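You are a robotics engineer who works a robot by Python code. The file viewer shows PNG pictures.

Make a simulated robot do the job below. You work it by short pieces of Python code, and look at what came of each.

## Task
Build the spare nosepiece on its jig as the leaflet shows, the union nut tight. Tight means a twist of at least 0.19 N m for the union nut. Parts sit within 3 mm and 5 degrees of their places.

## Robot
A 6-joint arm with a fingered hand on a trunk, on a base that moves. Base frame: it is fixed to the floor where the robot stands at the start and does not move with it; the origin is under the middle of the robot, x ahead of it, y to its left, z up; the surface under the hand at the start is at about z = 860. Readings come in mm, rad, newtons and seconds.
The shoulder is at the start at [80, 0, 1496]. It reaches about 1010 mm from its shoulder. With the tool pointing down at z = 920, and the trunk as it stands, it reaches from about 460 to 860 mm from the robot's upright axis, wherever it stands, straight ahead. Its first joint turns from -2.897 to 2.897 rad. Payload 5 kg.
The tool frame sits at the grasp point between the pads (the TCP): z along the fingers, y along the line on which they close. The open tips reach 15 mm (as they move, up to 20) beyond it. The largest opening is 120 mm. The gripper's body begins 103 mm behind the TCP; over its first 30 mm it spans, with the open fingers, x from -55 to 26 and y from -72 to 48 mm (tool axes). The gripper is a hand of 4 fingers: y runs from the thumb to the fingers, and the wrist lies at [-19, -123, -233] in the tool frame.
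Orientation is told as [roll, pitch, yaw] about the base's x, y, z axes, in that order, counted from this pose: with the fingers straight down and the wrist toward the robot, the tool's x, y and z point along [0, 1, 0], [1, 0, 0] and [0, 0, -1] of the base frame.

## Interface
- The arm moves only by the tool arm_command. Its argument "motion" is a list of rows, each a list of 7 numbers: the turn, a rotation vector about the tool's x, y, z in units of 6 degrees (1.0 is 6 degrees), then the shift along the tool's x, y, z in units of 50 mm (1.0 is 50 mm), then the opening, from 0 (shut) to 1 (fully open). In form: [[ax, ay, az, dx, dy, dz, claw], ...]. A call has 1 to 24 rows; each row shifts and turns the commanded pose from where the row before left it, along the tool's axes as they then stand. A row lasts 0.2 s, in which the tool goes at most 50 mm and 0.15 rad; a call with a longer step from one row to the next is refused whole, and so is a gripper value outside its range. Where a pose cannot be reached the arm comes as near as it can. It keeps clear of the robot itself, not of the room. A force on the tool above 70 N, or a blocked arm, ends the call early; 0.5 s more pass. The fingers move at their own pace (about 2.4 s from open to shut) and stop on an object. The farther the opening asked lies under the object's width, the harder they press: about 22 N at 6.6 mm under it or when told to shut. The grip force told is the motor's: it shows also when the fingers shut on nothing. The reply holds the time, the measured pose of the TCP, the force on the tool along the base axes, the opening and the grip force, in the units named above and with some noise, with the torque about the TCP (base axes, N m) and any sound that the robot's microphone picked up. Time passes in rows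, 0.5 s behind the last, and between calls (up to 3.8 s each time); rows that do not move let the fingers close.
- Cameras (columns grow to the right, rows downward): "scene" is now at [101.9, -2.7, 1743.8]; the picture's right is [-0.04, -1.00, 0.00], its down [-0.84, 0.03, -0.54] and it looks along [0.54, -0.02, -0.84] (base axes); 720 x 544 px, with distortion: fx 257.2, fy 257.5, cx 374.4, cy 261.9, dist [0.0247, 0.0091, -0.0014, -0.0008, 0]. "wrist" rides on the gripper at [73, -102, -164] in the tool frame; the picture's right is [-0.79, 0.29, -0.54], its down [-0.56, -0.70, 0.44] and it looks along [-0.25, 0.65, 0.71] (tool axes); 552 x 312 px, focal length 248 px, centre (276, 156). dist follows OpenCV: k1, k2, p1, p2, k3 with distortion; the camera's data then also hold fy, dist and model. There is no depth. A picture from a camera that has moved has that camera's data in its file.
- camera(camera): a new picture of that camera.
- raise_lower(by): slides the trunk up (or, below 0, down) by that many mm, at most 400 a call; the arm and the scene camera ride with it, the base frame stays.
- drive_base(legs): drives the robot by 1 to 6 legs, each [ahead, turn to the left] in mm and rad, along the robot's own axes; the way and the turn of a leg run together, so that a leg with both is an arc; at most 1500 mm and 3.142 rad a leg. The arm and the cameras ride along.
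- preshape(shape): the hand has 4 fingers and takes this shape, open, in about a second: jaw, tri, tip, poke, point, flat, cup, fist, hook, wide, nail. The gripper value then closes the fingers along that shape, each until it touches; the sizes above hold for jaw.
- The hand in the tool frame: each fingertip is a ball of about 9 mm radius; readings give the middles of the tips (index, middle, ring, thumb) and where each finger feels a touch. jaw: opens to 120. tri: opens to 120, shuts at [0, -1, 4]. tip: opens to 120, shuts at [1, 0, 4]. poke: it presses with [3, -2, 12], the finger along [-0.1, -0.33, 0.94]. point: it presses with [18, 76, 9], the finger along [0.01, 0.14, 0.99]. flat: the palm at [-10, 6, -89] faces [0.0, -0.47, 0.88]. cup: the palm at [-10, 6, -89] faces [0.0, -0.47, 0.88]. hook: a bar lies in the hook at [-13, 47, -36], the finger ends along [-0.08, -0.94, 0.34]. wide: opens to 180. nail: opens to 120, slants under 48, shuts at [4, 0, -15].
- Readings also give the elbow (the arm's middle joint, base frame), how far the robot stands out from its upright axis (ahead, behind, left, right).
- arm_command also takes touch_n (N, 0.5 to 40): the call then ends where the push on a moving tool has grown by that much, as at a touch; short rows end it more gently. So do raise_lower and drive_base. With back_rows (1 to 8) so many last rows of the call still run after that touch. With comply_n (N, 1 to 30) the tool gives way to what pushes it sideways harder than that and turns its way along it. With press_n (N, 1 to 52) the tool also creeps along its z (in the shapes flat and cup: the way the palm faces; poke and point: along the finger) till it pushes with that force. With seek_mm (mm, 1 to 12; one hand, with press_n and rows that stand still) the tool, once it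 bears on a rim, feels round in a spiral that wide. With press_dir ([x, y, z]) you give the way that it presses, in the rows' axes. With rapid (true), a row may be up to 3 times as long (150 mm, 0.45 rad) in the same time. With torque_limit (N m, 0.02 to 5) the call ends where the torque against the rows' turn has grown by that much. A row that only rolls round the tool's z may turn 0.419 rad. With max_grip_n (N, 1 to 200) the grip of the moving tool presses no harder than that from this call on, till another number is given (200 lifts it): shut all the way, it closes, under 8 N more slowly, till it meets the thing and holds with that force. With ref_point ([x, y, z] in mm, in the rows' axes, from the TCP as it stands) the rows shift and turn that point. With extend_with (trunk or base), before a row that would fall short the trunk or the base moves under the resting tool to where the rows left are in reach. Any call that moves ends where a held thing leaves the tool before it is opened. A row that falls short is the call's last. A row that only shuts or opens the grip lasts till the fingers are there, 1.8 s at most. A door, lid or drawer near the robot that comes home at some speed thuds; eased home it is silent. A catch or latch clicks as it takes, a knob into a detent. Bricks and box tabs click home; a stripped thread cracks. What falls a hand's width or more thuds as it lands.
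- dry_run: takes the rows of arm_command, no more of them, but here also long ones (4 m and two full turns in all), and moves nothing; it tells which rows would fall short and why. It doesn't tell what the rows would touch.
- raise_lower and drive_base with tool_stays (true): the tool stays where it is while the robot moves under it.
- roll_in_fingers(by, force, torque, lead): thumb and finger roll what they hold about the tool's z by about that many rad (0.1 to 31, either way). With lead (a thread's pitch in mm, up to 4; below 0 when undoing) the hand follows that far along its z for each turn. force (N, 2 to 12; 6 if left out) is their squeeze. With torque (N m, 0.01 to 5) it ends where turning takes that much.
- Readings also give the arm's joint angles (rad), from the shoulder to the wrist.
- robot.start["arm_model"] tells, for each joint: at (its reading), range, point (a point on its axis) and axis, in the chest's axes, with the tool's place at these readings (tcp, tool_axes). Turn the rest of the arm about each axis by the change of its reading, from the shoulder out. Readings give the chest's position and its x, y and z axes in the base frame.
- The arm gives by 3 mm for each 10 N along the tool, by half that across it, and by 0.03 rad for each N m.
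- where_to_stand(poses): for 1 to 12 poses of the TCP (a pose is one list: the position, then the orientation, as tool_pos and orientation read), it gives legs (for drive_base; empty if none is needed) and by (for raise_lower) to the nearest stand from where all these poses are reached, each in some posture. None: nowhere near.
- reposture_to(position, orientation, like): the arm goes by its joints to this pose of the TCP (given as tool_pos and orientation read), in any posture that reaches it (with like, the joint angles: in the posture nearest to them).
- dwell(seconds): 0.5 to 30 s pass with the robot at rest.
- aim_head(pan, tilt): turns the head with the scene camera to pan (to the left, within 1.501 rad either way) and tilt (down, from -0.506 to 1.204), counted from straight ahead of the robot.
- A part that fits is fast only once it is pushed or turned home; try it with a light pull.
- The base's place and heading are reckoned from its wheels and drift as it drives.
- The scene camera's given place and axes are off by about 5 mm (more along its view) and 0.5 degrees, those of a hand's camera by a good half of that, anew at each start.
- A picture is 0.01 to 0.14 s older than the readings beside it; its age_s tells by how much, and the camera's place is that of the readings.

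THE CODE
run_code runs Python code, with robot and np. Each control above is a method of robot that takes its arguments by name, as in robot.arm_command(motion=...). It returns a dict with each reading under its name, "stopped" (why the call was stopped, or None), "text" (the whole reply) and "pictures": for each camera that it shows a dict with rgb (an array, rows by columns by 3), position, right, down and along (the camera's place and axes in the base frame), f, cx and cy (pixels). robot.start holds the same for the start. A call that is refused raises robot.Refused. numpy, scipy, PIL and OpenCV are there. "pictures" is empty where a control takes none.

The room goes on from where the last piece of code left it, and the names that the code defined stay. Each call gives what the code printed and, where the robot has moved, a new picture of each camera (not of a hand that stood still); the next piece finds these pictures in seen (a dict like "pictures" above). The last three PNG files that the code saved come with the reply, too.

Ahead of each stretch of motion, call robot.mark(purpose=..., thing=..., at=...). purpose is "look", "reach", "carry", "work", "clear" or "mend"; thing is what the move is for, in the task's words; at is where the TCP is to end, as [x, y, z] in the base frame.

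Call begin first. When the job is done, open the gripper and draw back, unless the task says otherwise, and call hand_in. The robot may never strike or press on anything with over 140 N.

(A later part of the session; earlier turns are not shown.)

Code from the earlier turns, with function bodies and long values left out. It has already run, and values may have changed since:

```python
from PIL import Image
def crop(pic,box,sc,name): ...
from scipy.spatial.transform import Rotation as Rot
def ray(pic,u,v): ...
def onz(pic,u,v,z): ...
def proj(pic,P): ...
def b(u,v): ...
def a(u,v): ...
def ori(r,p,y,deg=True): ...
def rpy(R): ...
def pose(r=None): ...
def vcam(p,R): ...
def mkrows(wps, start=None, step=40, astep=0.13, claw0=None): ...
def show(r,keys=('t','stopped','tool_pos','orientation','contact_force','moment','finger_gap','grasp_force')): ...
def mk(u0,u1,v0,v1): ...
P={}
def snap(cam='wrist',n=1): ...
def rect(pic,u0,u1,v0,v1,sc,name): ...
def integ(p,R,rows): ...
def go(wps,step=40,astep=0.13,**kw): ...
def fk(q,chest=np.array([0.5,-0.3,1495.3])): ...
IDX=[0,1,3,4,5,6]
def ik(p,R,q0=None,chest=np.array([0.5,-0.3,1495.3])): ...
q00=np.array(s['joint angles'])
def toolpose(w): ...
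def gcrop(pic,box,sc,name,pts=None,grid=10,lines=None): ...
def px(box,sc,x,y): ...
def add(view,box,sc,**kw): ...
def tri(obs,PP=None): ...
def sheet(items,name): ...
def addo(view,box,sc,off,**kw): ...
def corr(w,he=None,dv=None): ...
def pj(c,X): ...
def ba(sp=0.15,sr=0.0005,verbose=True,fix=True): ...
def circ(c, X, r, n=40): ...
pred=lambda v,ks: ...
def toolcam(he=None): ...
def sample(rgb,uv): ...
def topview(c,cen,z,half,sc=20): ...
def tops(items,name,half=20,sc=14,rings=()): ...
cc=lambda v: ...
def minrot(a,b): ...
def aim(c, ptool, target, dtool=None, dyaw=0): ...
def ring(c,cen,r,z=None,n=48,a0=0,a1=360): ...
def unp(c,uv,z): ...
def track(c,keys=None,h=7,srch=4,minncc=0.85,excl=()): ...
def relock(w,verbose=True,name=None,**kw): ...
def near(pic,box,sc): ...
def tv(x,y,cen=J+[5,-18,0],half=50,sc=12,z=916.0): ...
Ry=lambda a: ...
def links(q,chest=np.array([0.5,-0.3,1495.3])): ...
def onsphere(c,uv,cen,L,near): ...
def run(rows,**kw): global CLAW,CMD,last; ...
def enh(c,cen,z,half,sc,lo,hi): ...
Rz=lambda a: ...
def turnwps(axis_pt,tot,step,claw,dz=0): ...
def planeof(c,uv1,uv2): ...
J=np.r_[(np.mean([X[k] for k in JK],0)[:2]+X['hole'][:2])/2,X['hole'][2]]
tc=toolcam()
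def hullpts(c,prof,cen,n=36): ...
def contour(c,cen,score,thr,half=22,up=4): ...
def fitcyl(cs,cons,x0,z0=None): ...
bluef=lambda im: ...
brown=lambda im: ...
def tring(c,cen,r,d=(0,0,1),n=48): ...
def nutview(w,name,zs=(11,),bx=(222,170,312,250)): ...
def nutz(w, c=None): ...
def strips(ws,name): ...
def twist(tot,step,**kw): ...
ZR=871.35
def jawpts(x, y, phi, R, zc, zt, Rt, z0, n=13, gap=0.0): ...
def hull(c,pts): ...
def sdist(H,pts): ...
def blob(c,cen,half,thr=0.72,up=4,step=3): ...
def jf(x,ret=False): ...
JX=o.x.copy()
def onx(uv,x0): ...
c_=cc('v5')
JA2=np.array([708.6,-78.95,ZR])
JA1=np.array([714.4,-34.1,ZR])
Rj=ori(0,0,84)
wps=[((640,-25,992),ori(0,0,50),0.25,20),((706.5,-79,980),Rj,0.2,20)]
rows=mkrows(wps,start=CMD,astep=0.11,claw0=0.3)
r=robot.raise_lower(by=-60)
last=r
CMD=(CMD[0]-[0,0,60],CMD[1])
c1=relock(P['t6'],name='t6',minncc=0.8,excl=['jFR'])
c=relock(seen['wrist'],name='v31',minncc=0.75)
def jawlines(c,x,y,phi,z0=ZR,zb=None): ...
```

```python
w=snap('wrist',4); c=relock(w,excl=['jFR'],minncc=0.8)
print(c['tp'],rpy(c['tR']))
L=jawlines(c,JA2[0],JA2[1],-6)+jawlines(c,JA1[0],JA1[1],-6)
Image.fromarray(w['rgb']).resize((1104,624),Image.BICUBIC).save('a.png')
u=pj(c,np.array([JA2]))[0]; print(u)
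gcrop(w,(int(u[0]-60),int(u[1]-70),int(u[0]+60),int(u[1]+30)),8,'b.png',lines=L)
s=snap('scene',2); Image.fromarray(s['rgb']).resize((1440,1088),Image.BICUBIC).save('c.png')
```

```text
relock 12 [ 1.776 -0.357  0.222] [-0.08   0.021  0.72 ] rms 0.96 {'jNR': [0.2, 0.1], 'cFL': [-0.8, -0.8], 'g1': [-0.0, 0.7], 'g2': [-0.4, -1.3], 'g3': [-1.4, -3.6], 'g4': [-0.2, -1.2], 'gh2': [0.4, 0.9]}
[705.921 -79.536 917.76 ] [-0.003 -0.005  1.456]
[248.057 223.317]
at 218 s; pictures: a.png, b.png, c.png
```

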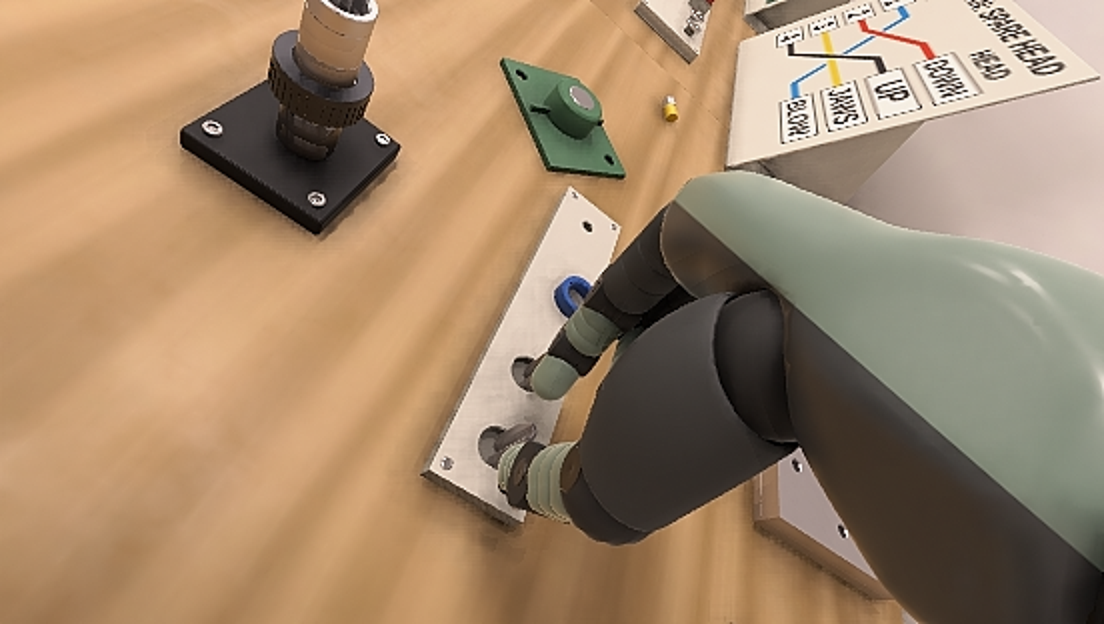

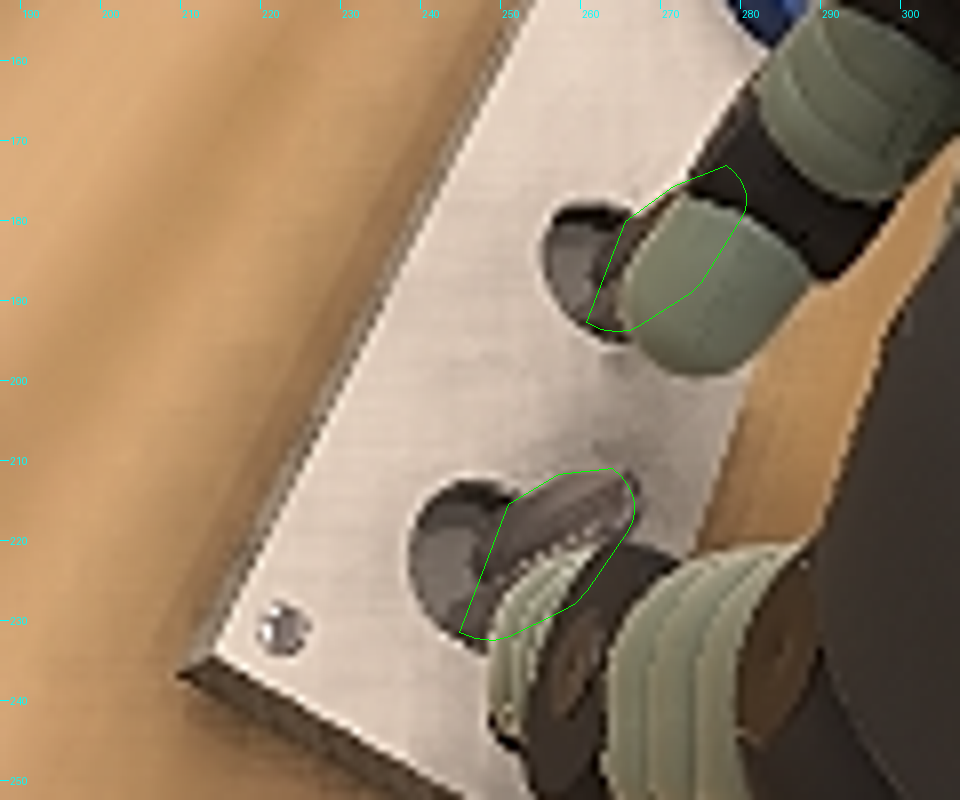

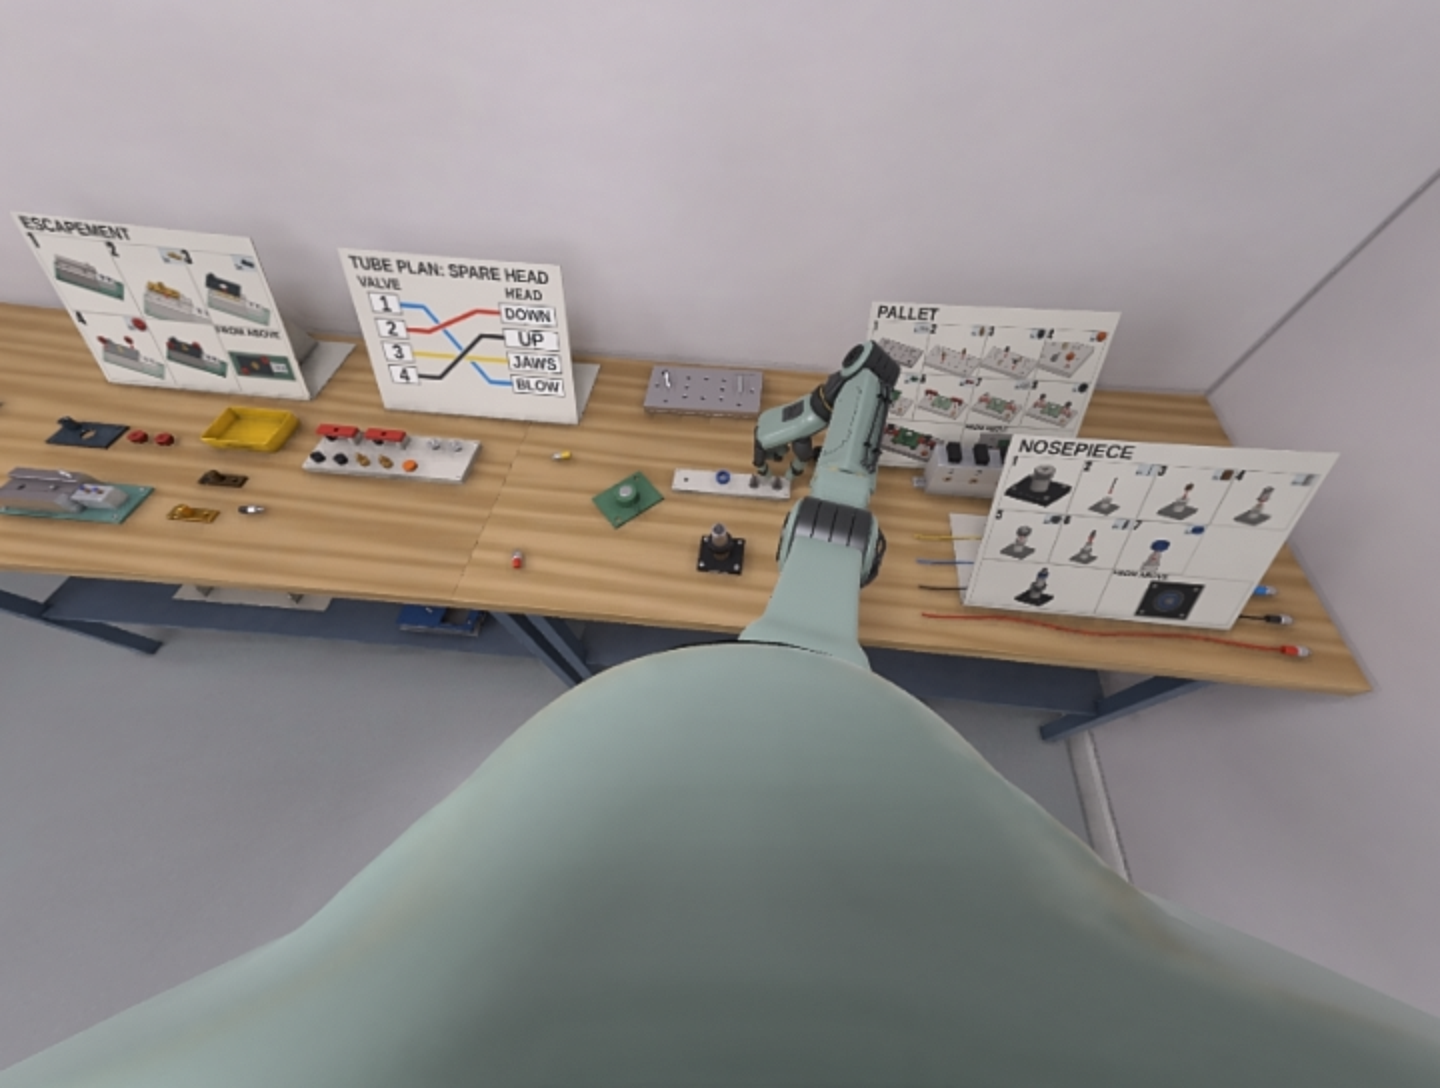

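```python
bk=np.array([np.cos(np.radians(-6)),np.sin(np.radians(-6)),0])
tgt=np.array([JA2[0],JA2[1],ZR+11.5])+1.6*bk
pt=(0.85,-0.5,4.6)
p,R=aim(c,pt,tgt,dtool=(0,0,1),dyaw=84-np.degrees(rpy(c['tR'])[2]))
print(p,rpy(R))
robot.mark(purpose='reach',thing='jaw',at=[float(x) for x in p])
r=go([(p+[0,0,18],R,0.2,8),(p+[0,0,5],R,0.2,5),(p,R,0.2,2)],touch_n=3)
```

```text
[711.668 -78.173 889.69 ] [0.003 0.005 1.476]
{'t': 220.0, 'stopped': None, 'tool_pos': [712.2, -77.9, 888.2], 'orientation': [0.006, 0.003, 1.463], 'contact_force': [-0.3, -0.2, 0.1], 'moment': [-0.03, -0.01, 0.03], 'finger_gap': 21.4, 'grasp_force': 0.0}
at 220 s; pictures: scene, wrist
```

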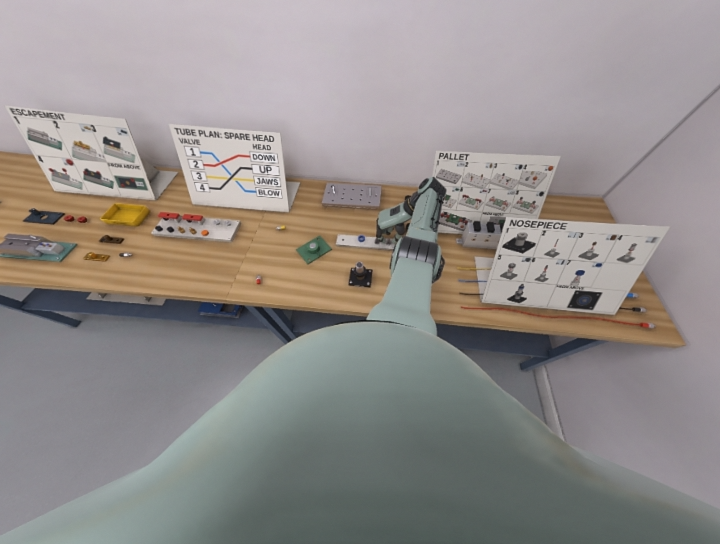

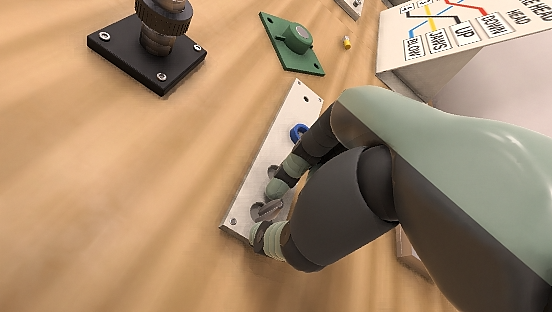

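```python
w=snap('wrist',4); c=relock(w,excl=['jFR'],minncc=0.8)
print(c['tp'],rpy(c['tR']))
print('pinch',c['tp']+c['tR']@np.array(pt),'tgt',tgt)
print(last['fingertips'])
L=jawlines(c,JA2[0],JA2[1],-6)+[ring(c,JA2,9.1)]
u=pj(c,np.array([JA2]))[0]; print(u)
gcrop(w,(int(u[0]-45),int(u[1]-50),int(u[0]+55),int(u[1]+45)),9,'b.png',lines=L)
gcrop(w,(int(u[0]-45),int(u[1]-50),int(u[0]+55),int(u[1]+45)),9,'a.png')
```

```text
relock 10 [-0.119 -1.049  0.964] [-0.477  0.253  0.256] rms 0.77 {'jNR': [0.0, -0.0], 'cFL': [-1.1, -1.1], 'g1': [-0.9, 2.0], 'g2': [-0.5, -1.6], 'gh2': [0.5, 0.8]}
[710.411 -78.78  887.711] [0.007 0.004 1.465]
pinch [709.481 -79.204 883.119] tgt [710.191 -79.117 882.85 ]
[[1.4, 21.3, 4.6], [-10.9, -4.4, -54.9], [-33.1, -7.8, -64.8], [0.3, -22.3, 4.6]]
[259.962 213.109]
at 220 s; pictures: b.png, a.png
```

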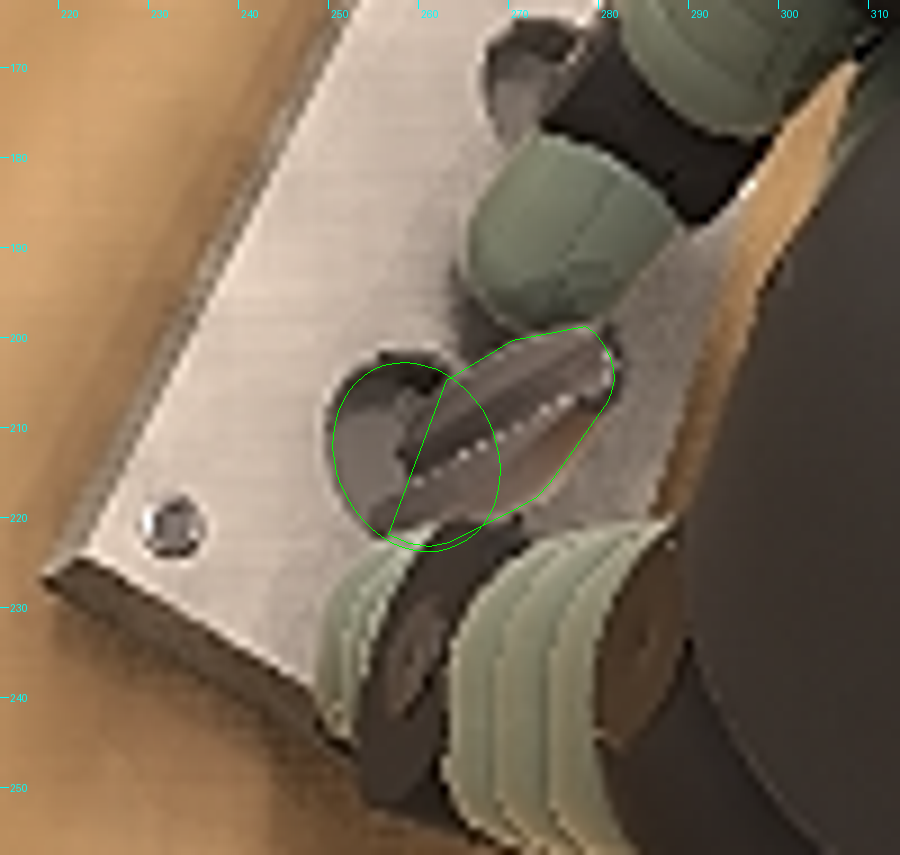

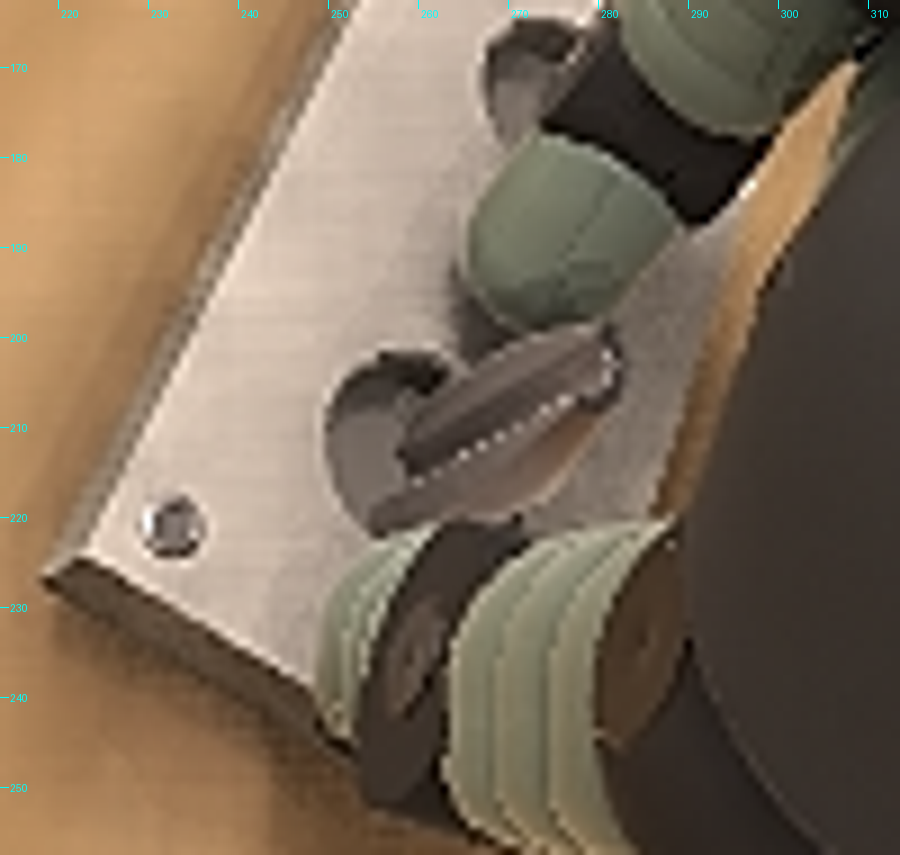

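```python
Pj_before=w; cj_before=c
p=CMD[0]+np.array([0.9,0.0,-0.3])
r=go([(p,None,0.19),(p,None,0.16),(p,None,0.13),(p,None,0.0)],max_grip_n=5)
print(r['text'])
```

```text
{'t': 221.4, 'stopped': None, 'tool_pos': [713.1, -79.1, 887.3], 'orientation': [0.006, 0.003, 1.463], 'contact_force': [0.1, -0.2, -0.3], 'moment': [-0.01, 0.0, -0.02], 'finger_gap': 16.4, 'grasp_force': 4.7}
t: 221.4
tool_pos: [713.1, -79.1, 887.3]
orientation: [0.006, 0.003, 1.463]
contact_force: [0.1, -0.2, -0.3]
mean force: [-0.12, 0.29, 0.01]
moment: [-0.01, 0.0, -0.02]
finger_gap: 16.4
grasp_force: 4.7
shape: tip
fingertips: [[1.9, 15.2, 4.5], [-11.2, -5.2, -61.8], [-33.0, -7.6, -72.1], [-0.5, -16.9, 2.9]]
touch: [[3.7, 7.2, 4.1], -, -, [3.0, -9.2, 2.4]]
joint angles: [0.307, 0.89, 0.0, 0.531, 0.627, -1.571, -1.815]
elbow: [405.6, -103.9, 1210.5]
joints allow a turn about the tool's z of: [3.491, 0.0]
trunk travel left (down, up): [-715.0, 125.0]
robot x, y, heading: [0.1, -1.3, -0.001]
stands out: [774.0, 296.0, 338.0, 338.0]
chest position: [0.4, -0.9, 1436.3]
chest axes: [[1.0, 0.0, -0.0001], [0.0, 1.0, 0.0], [0.0001, 0.0, 1.0]]
head pan, tilt: [-0.04, 0.998]
at 221 s; pictures: scene, wrist
```

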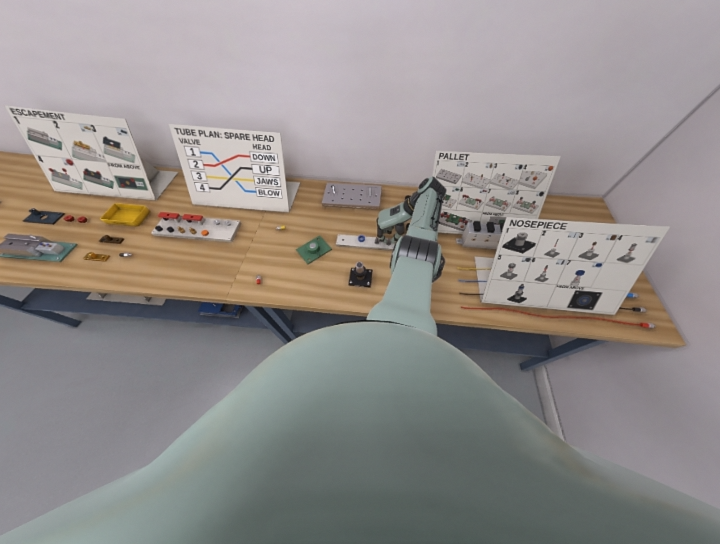

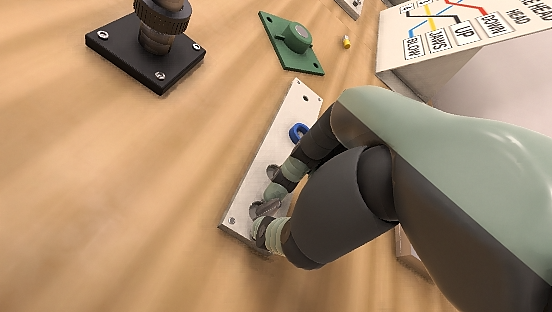

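```python
w=snap('wrist',4); c=relock(w,excl=['jFR'],minncc=0.8)
print(c['tp'],rpy(c['tR']))
print('axis in tool',c['tR'].T@(np.array([JA2[0],JA2[1],ZR+11.5])-c['tp']))
L=jawlines(c,JA2[0],JA2[1],-6)+[ring(c,JA2,9.1)]
box=(215,163,315,258)
gcrop(w,box,9,'b.png',lines=L)
gcrop(w,box,9,'a.png')
r_=robot.camera(camera='wrist'); print(r_['text'])
```

```text
relock 10 [ 0.771 -1.39   1.369] [-0.883  0.369  0.369] rms 0.78 {'jNR': [0.0, -0.1], 'cFL': [-1.1, -1.2], 'g1': [-1.0, 1.9], 'g2': [-0.7, -1.7], 'gh2': [0.3, 0.8]}
[711.557 -78.875 887.513] [0.005 0.004 1.463]
axis in tool [ 2.91  -0.37   4.678]
taken
at 221 s; pictures: b.png, a.png
```

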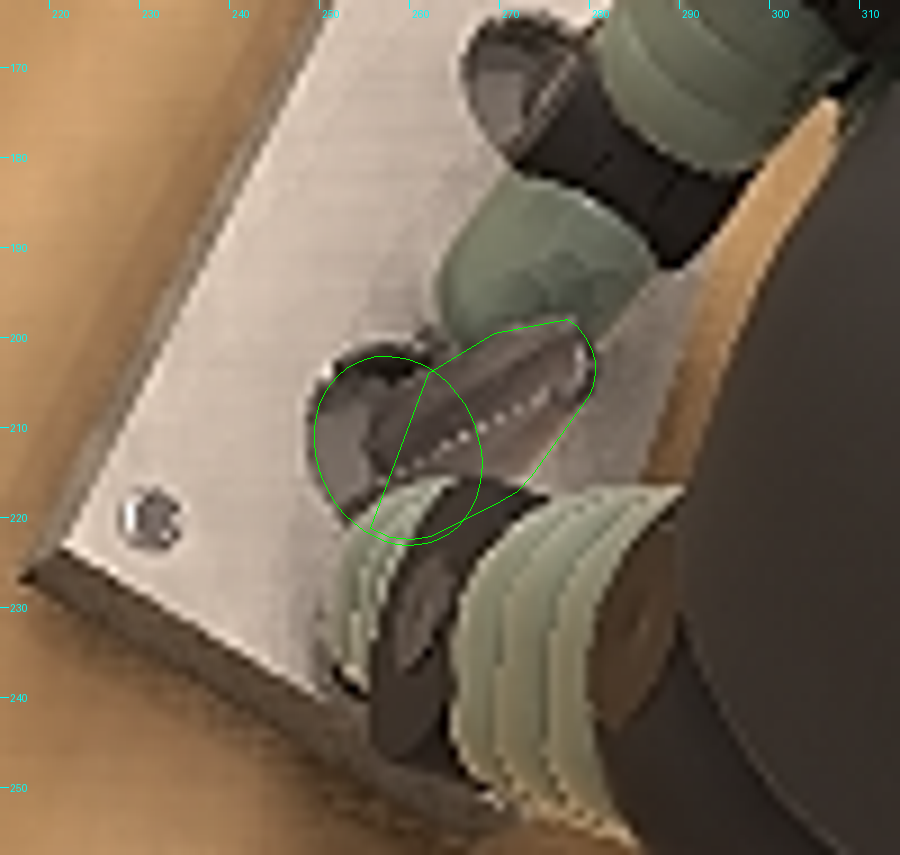

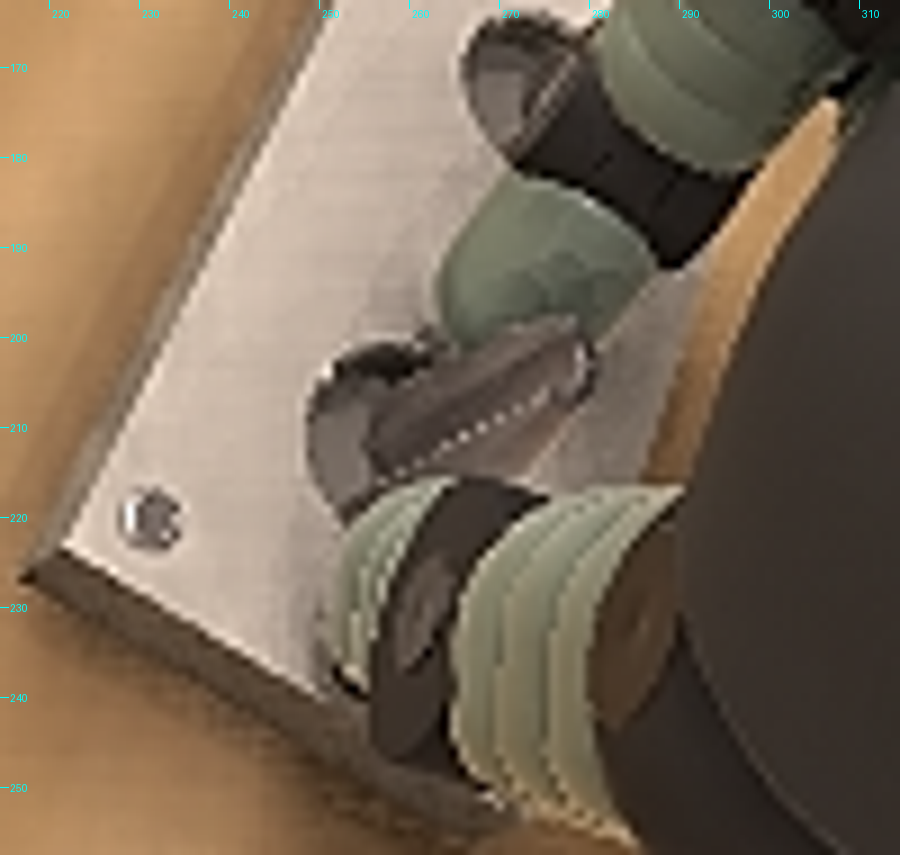

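```python
Pj_grip=w; cj_grip=c
robot.mark(purpose='carry',thing='jaw',at=[561.0,28.0,985.0])
p=CMD[0]+np.array([0,0,5])
r=go([(p,None,0.0,2.5)])
print(r['fingertips'],r['touch'])
w=snap('wrist',4)
gcrop(w,box,9,'a.png')
```

```text
{'t': 222.1, 'stopped': None, 'tool_pos': [713.9, -79.3, 892.4], 'orientation': [0.004, 0.005, 1.463], 'contact_force': [-1.0, -0.5, 0.2], 'moment': [0.02, 0.0, 0.02], 'finger_gap': 16.3, 'grasp_force': 5.3}
[[2.3, 15.2, 4.6], [-11.4, -3.6, -67.1], [-33.2, -6.4, -76.1], [-0.5, -16.9, 2.9]] [[4.5, 7.3, 4.2], None, None, [3.2, -8.8, 3.2]]
at 222 s; pictures: scene, wrist, a.png
```

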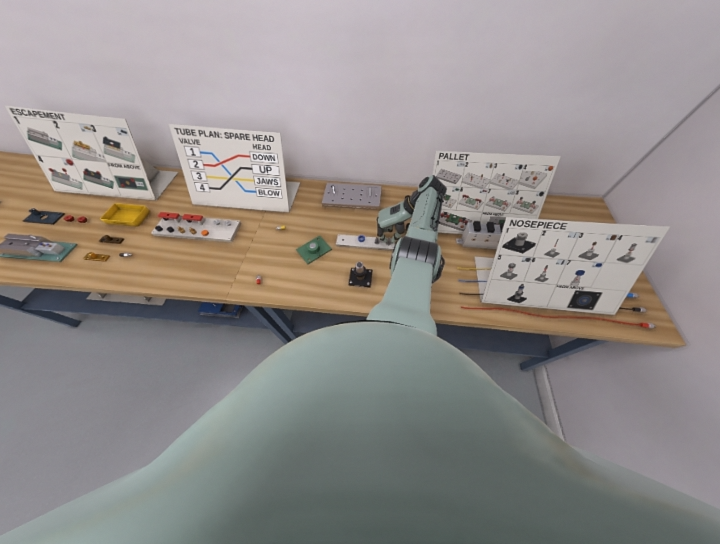

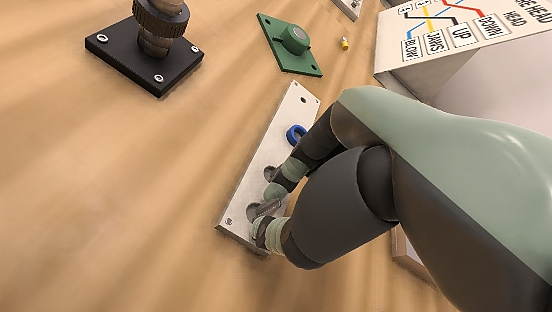

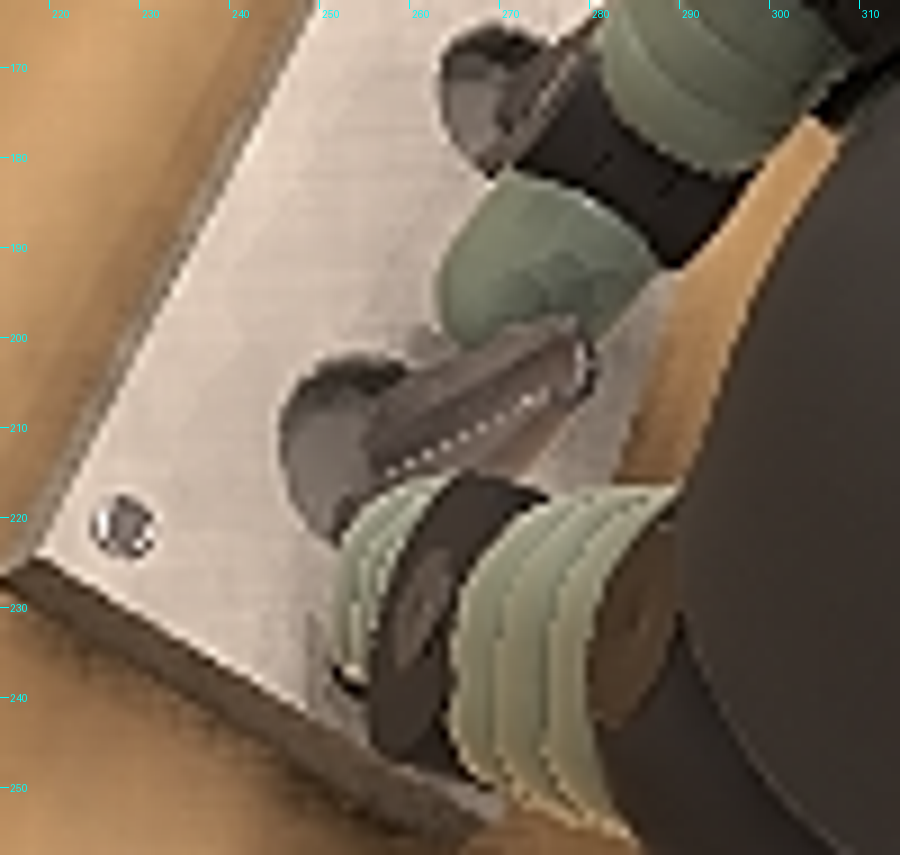

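```python
w0=w
r=robot.dwell(seconds=3); print(r['fingertips'],r['touch'],r['finger_gap'],r['grasp_force'])
w=snap('wrist',4)
import cv2
def shift(a,b,bx):
    A=cv2.cvtColor(a['rgb'],cv2.COLOR_RGB2GRAY).astype(np.float32); B=cv2.cvtColor(b['rgb'],cv2.COLOR_RGB2GRAY).astype(np.float32)
    T=A[bx[1]:bx[3],bx[0]:bx[2]]; M=np.array([[1,0,bx[0]],[0,1,bx[1]]],np.float32)
    cc_,M=cv2.findTransformECC(T,B,M,cv2.MOTION_TRANSLATION,(3,100,1e-5),None,1)
    return round(cc_,3),M[:,2]-bx[:2]
print(shift(w0,w,(268,197,283,213)),shift(Pj_grip,w,(268,197,283,213)),shift(Pj_before,w,(270,199,284,213)))
print(shift(w0,w,(254,203,268,216)),shift(Pj_grip,w,(257,205,268,216)))
gcrop(w,box,9,'a.png')
```

```text
[[2.3, 15.2, 4.6], [-11.4, -3.6, -67.1], [-33.2, -6.4, -76.1], [-0.5, -16.9, 2.9]] [[4.2, 7.9, 4.1], None, None, [2.7, -9.4, 2.7]] 16.7 4.2
Traceback (most recent call last):
  File "code122", line 10, in <module>
    print(shift(w0,w,(268,197,283,213)),shift(Pj_grip,w,(268,197,283,213)),shift(Pj_before,w,(270,199,284,213)))
                                                                           ~~~~~^^^^^^^^^^^^^^^^^^^^^^^^^^^^^^^
  File "code122", line 8, in shift
    cc_,M=cv2.findTransformECC(T,B,M,cv2.MOTION_TRANSLATION,(3,100,1e-5),None,1)
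          ~~~~~~~~~~~~~~~~~~~~^^^^^^^^^^^^^^^^^^^^^^^^^^^^^^^^^^^^^^^^^^^^^^^^^^
cv2.error: OpenCV(4.12.0) /io/opencv/modules/video/src/ecc.cpp:589: error: (-7:Iterations do not converge) The algorithm stopped before its convergence. The correlation is going to be minimized. Images may be uncorrelated or non-overlapped in function 'findTransformECC'
at 225 s; pictures: scene, wrist
```

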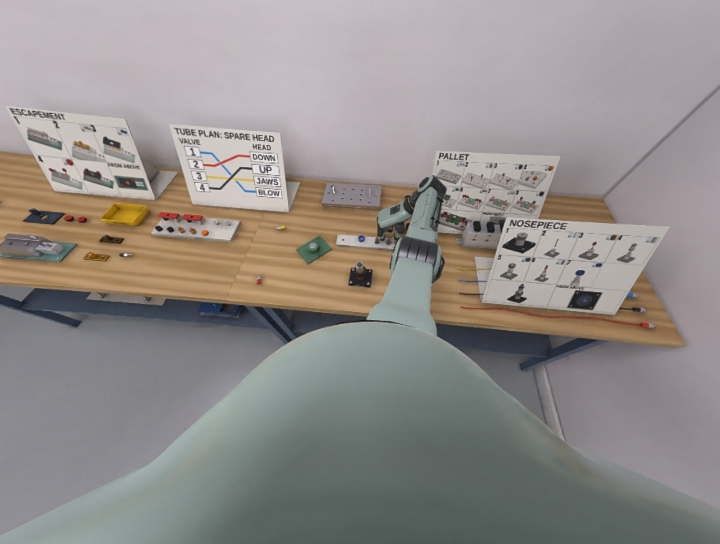

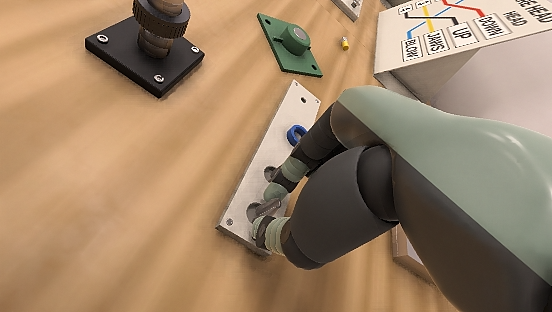

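```python
print(shift(w0,w,(268,197,283,213)),shift(w0,w,(254,203,268,216)))
Rp=ori(0,0,-7.2)
ex=Rp[:,0]; ey=Rp[:,1]; print(ex,ey)
jt=np.array([3.8,-0.9,22.5])   # jaw bottom centre in tool (first guess)
ph=np.array([J[0],J[1],J[2]+41.1+12])-12*ex-Rp@jt
print(ph)
p0=CMD[0].copy()
wps=[(p0+[0,0,8],None,0.0,4),(p0+[0,0,30],None,0.0,11),(p0+[-12,3,58],ori(0,0,77),0.0,25),
     (np.array([640,-45,992.]),ori(0,0,35),0.0,25),(ph+[12,-18,12],ori(0,0,0),0.0,25),(ph+[2,-4,3],Rp,0.0,12),(ph,Rp,0.0,4)]
rows=mkrows(wps,start=CMD); print(len(rows))
print(robot.dry_run(motion=rows)['text'])
```

```text
(0.916, array([-0.168,  0.006])) (0.93, array([ 0.009, -0.02 ]))
[0.125 0.992 0.   ] [ 0.992 -0.125  0.   ]
[559.849  15.586 986.755]
21
every row is in reach
fingertips at the last pose, as now bent (base frame): [[576.0, 17.0, 979.0], [556.0, 6.0, 1051.0], [550.0, -15.0, 1060.0], [544.0, 19.0, 981.0]]
at 225 s; pictures: scene, wrist
```

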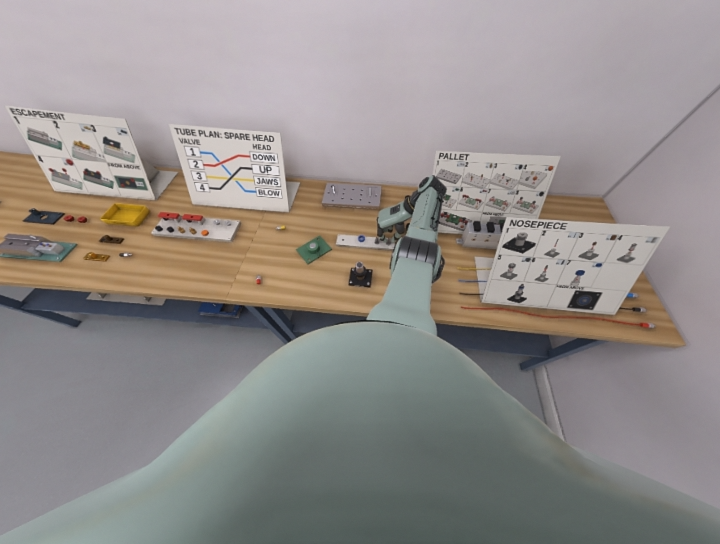

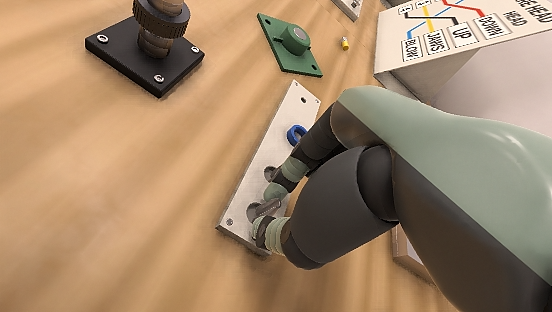

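```python
robot.mark(purpose='carry',thing='jaw',at=[float(x) for x in ph])
r=run(rows); show(r); print(r['fingertips'],r['touch'])
```

```text
{'t': 229.7, 'stopped': None, 'tool_pos': [559.4, 16.5, 984.9], 'orientation': [0.002, -0.002, -0.132], 'contact_force': [-1.3, 0.2, 0.1], 'moment': [0.0, 0.01, -0.02], 'finger_gap': 13.9, 'grasp_force': 4.8}
[[2.3, 15.2, 4.6], [-11.4, -3.6, -67.1], [-33.2, -6.4, -76.1], [-0.5, -16.9, 2.9]] [[3.8, 8.1, 4.4], None, None, [3.1, -9.4, 3.8]]
at 230 s; pictures: scene, wrist
```

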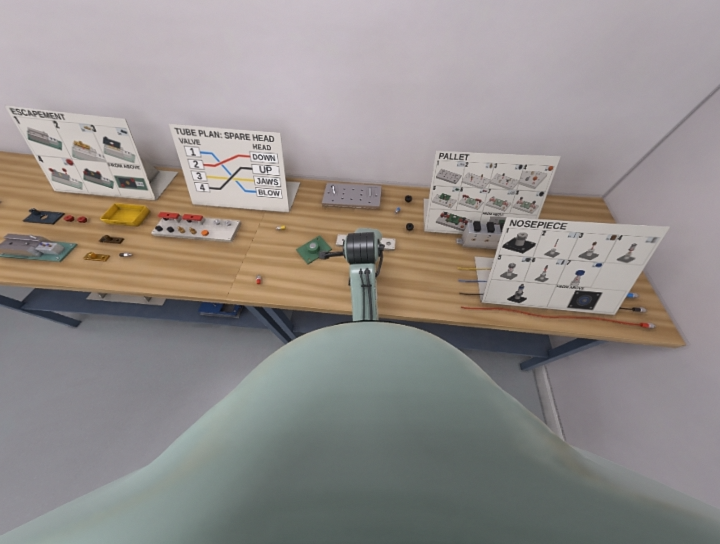

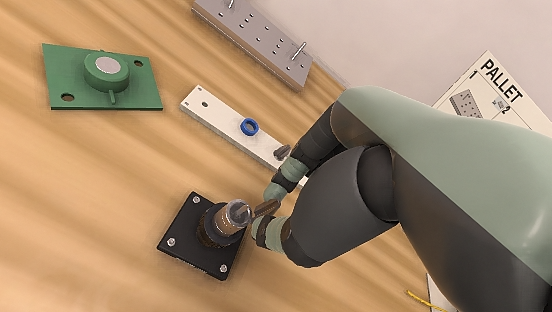

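```python
w=snap('wrist',6); c=relock(w,excl=['jFR'],minncc=0.8)
print(c['tp'],rpy(c['tR']),CMD[0])
def jawmodel(jb,rv=(0,0,0),sgn=-1):
    # jb: bottom centre of flat face in tool; returns polylines in tool; sgn: back direction along tool x
    Q=Rot.from_rotvec(np.radians(rv)).as_matrix(); out=[]
    t=np.linspace(-np.pi/2,np.pi/2,13)
    lv=[(8.6,0),(8.6,18.6),(4.4,33.4)]
    for r_,h in lv: out.append(np.stack([sgn*r_*np.cos(t),r_*np.sin(t),np.full(13,-h)],1))
    for s in(-1,1):
        out.append(np.array([[0,s*3,0]]+[[0,s*r_,-h] for r_,h in lv]+[[0,s*3,-33.4],[0,s*3,0]],float))
    return [np.array(jb)+o@Q.T for o in out]
box2=(215,180,295,245)
L=[pj(tc,o) for o in jawmodel(jt)]+[ring(c,J,12.9,J[2]+41.1),ring(c,J,9.1,J[2]+41.1)]
gcrop(w,box2,12,'b.png',lines=L); gcrop(w,box2,12,'a.png')
```

```text
relock 24 [-0.526  0.328 -0.028] [-0.089 -0.397 -0.615] rms 0.21 {'jFL': [-0.1, 0.1], 'jNL': [0.0, -0.1], 'jNR': [-0.1, 0.0], 'cFL': [-0.3, -0.2], 'gc': [-0.9, -0.3]}
[560.459  17.534 984.753] [ 0.003 -0.002 -0.131] [559.849  15.586 986.755]
at 230 s; pictures: b.png, a.png
```

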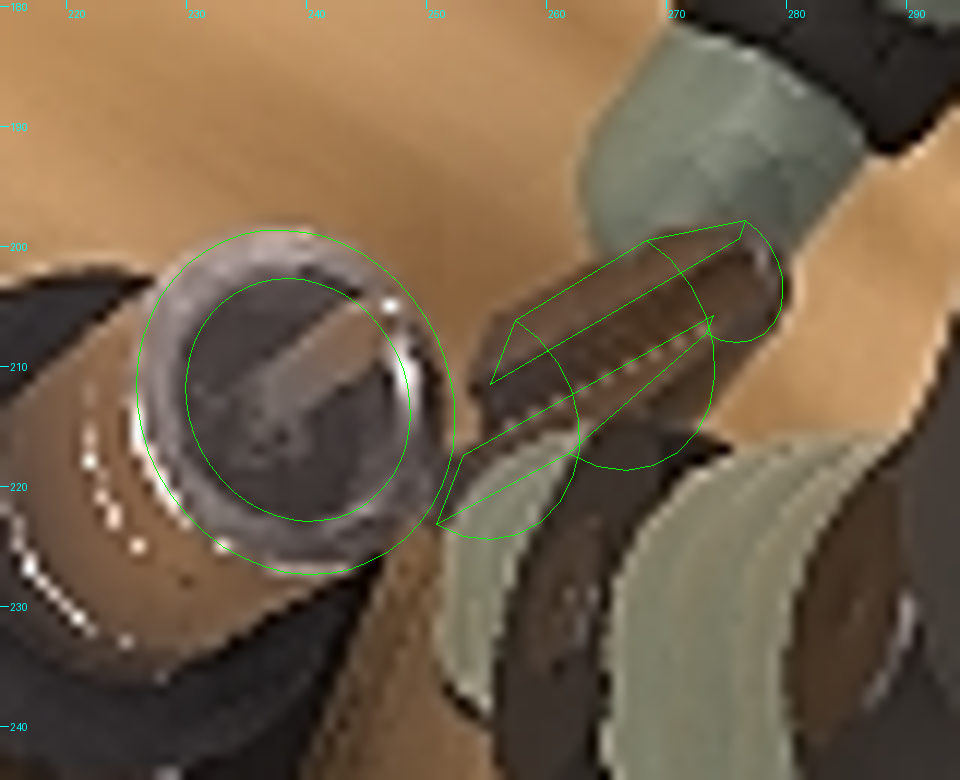

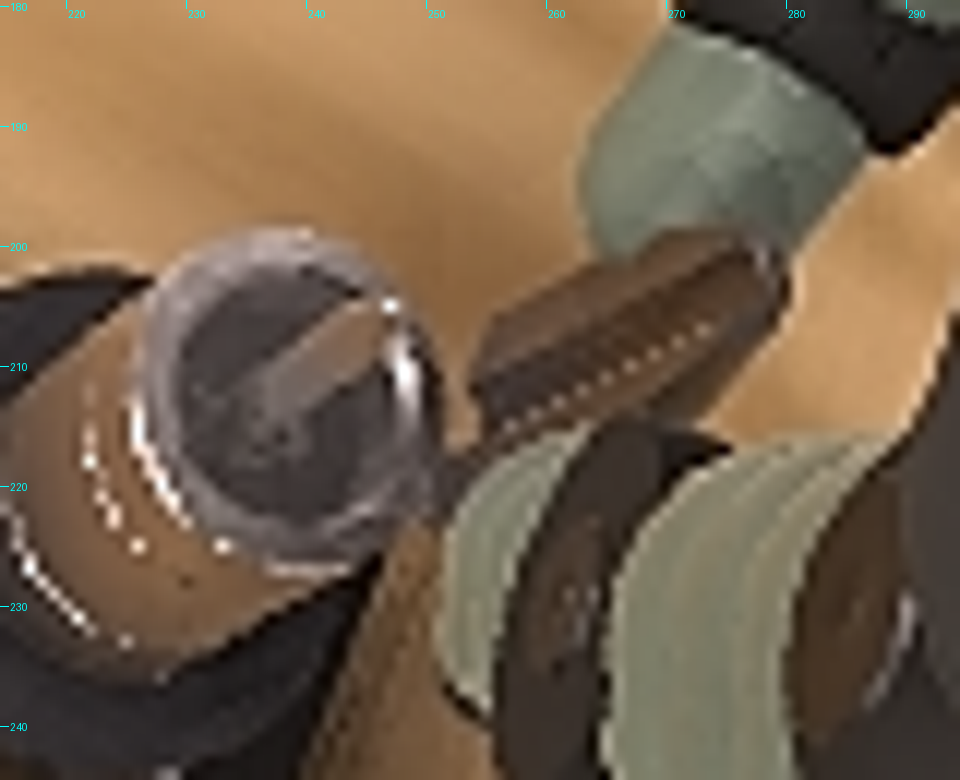

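```python
Pj_hover=w; cj_hover=c
jb0=cj_before['tR'].T@(np.array([JA2[0],JA2[1],ZR-6.3])-cj_before['tp']); print(jb0)
d0=cj_before['tR'].T@np.array([0,0,-1.]); print(d0)
bx=(245,190,290,230)
ims=[gcrop(Pj_before,bx,14,None,lines=[pj(tc,o) for o in jawmodel(jb0,(-0.3,0.3,0))]),gcrop(Pj_before,bx,14,None),
     gcrop(w,bx,14,None,lines=[pj(tc,o) for o in jawmodel((5.5,-0.9,22.6),(0,3,0))]),gcrop(w,bx,14,None)]
W,H=ims[0].size; S=Image.new('RGB',(2*W,2*H))
for i,im in enumerate(ims): S.paste(im,((i%2)*W,(i//2)*H))
S.save('a.png')
for d in np.eye(3): print(d,pj(tc,np.array([jt+d]))-pj(tc,np.array([jt])))
```

```text
[ 1.634 -0.26  22.674]
[-0.007  0.004  1.   ]
[1. 0. 0.] [[-0.938 -0.566]]
[0. 1. 0.] [[ 0.384 -0.985]]
[0. 0. 1.] [[-0.551  0.318]]
at 230 s; pictures: a.png
```

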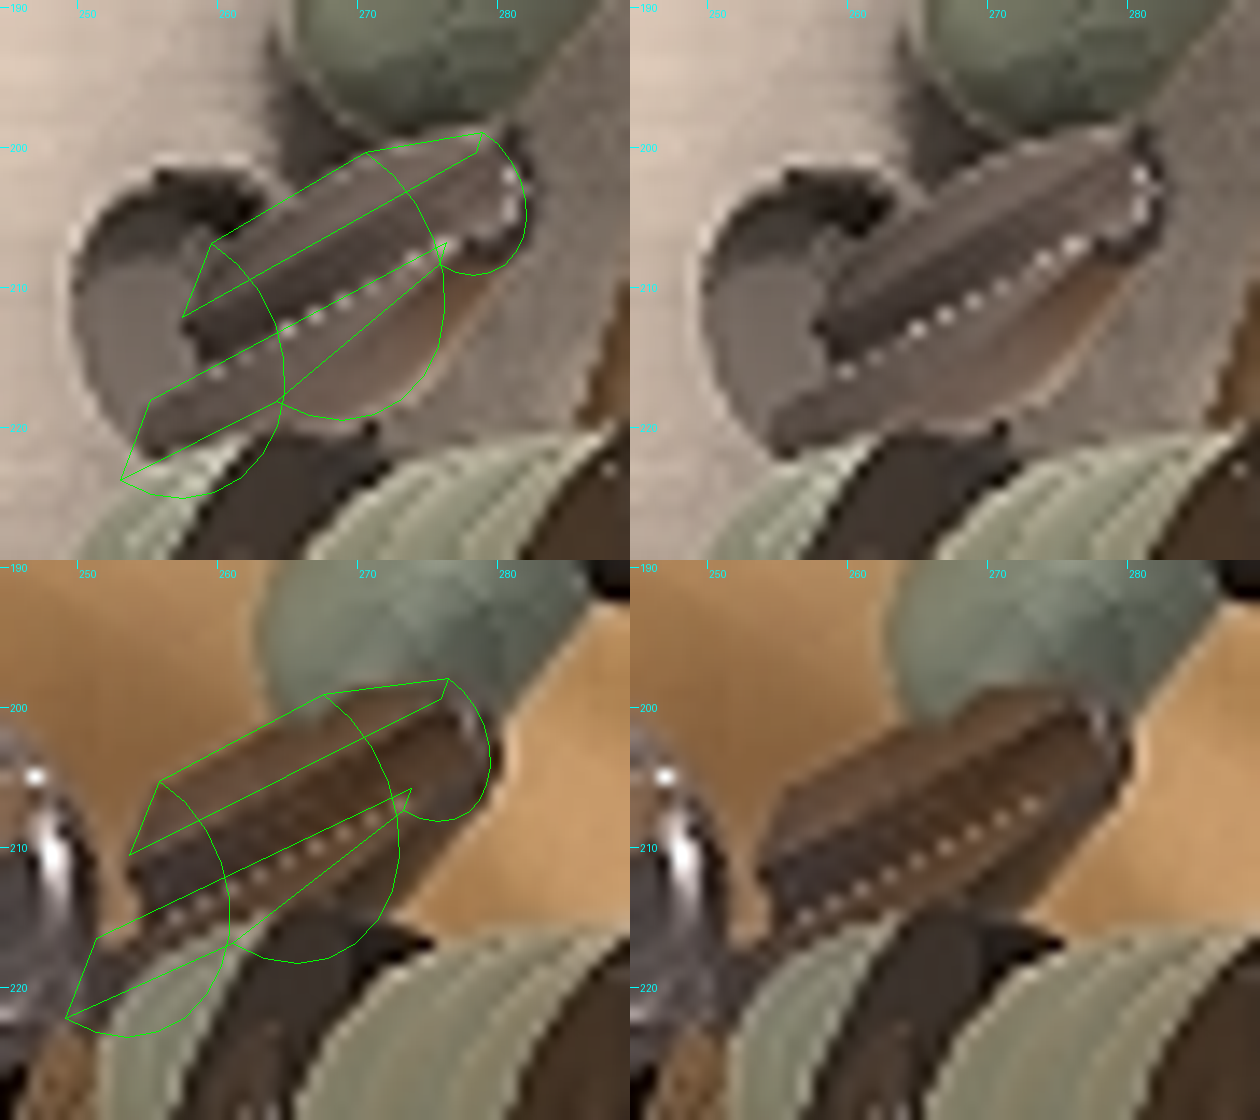

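```python
jt=np.array([5.2,-1.45,22.6]); jd=np.array([0.045,0.004,1.0]); jd/=np.linalg.norm(jd)
ZS=J[2]+41.1
tg=np.array([J[0],J[1],ZS+3.0])
yaw_now=np.degrees(rpy(c['tR'])[2])
p,R=aim(c,jt,tg,dtool=jd,dyaw=-11.2-yaw_now); print(p,np.degrees(rpy(R)))
robot.mark(purpose='carry',thing='jaw',at=[float(x) for x in p-[0,0,11]])
r=go([(p-4*ex+[0,0,1.5],R,0.0,3),(p,R,0.0,1.4)],touch_n=2); print(r['fingertips'],r['touch'])
```

```text
[561.026  25.027 980.061] [ -2.756   0.378 -10.906]
{'t': 231.5, 'stopped': None, 'tool_pos': [561.2, 26.1, 977.2], 'orientation': [-0.045, 0.008, -0.199], 'contact_force': [0.0, 0.7, 0.2], 'moment': [0.0, -0.01, 0.01], 'finger_gap': 10.3, 'grasp_force': 4.7}
[[2.3, 15.2, 4.6], [-11.4, -3.6, -67.1], [-33.2, -6.4, -76.1], [0.7, -15.8, 4.0]] [[4.0, 8.1, 4.5], None, None, [3.8, -9.3, 3.4]]
at 232 s; pictures: scene, wrist
```

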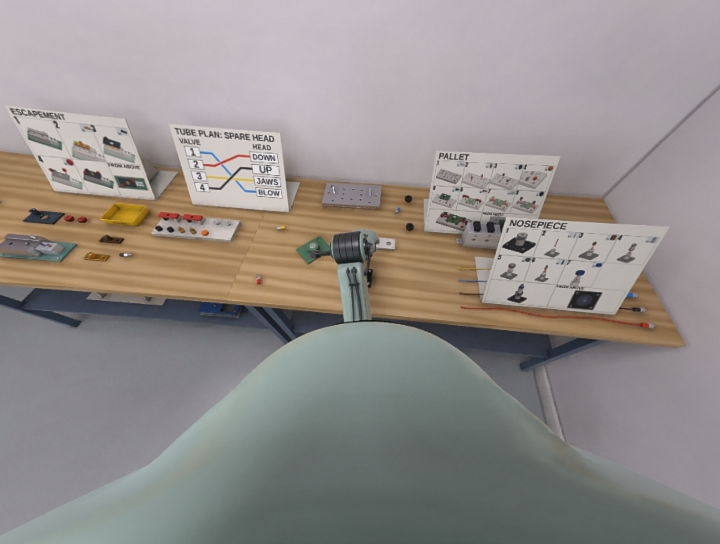

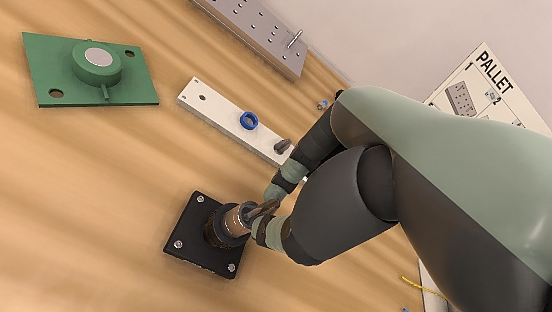

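```python
w=snap('wrist',6); c=relock(w,excl=['jFR'],minncc=0.8)
print(c['tp'],np.degrees(rpy(c['tR'])),CMD[0])
print('jaw bottom',c['tp']+c['tR']@jt-np.array([J[0],J[1],ZS]))
box2=(228,185,298,240)
L=[pj(tc,o) for o in jawmodel(jt,(-0.2,2.6,-4))]+[ring(c,J,12.9,ZS),ring(c,J,9.1,ZS)]
gcrop(w,box2,14,'b.png',lines=L); gcrop(w,box2,14,'a.png')
print(shift(Pj_hover,w,(272,196,283,211)))
```

```text
relock 20 [ 0.766 -0.18  -0.324] [-0.517 -0.909  0.028] rms 0.31 {'jFL': [-0.0, 0.2], 'jNL': [0.1, -0.2], 'jNR': [-0.2, -0.0], 'cFL': [-0.0, -0.2], 'g3': [0.7, 0.2], 'g4': [1.0, 0.3], 'gc': [-1.3, -0.2]}
[561.771  26.44  976.994] [ -2.625   0.482 -11.329] [561.026  25.027 980.061]
jaw bottom [ 0.042 -0.533  1.938]
(0.922, array([-0.437,  0.14 ]))
at 232 s; pictures: b.png, a.png
```

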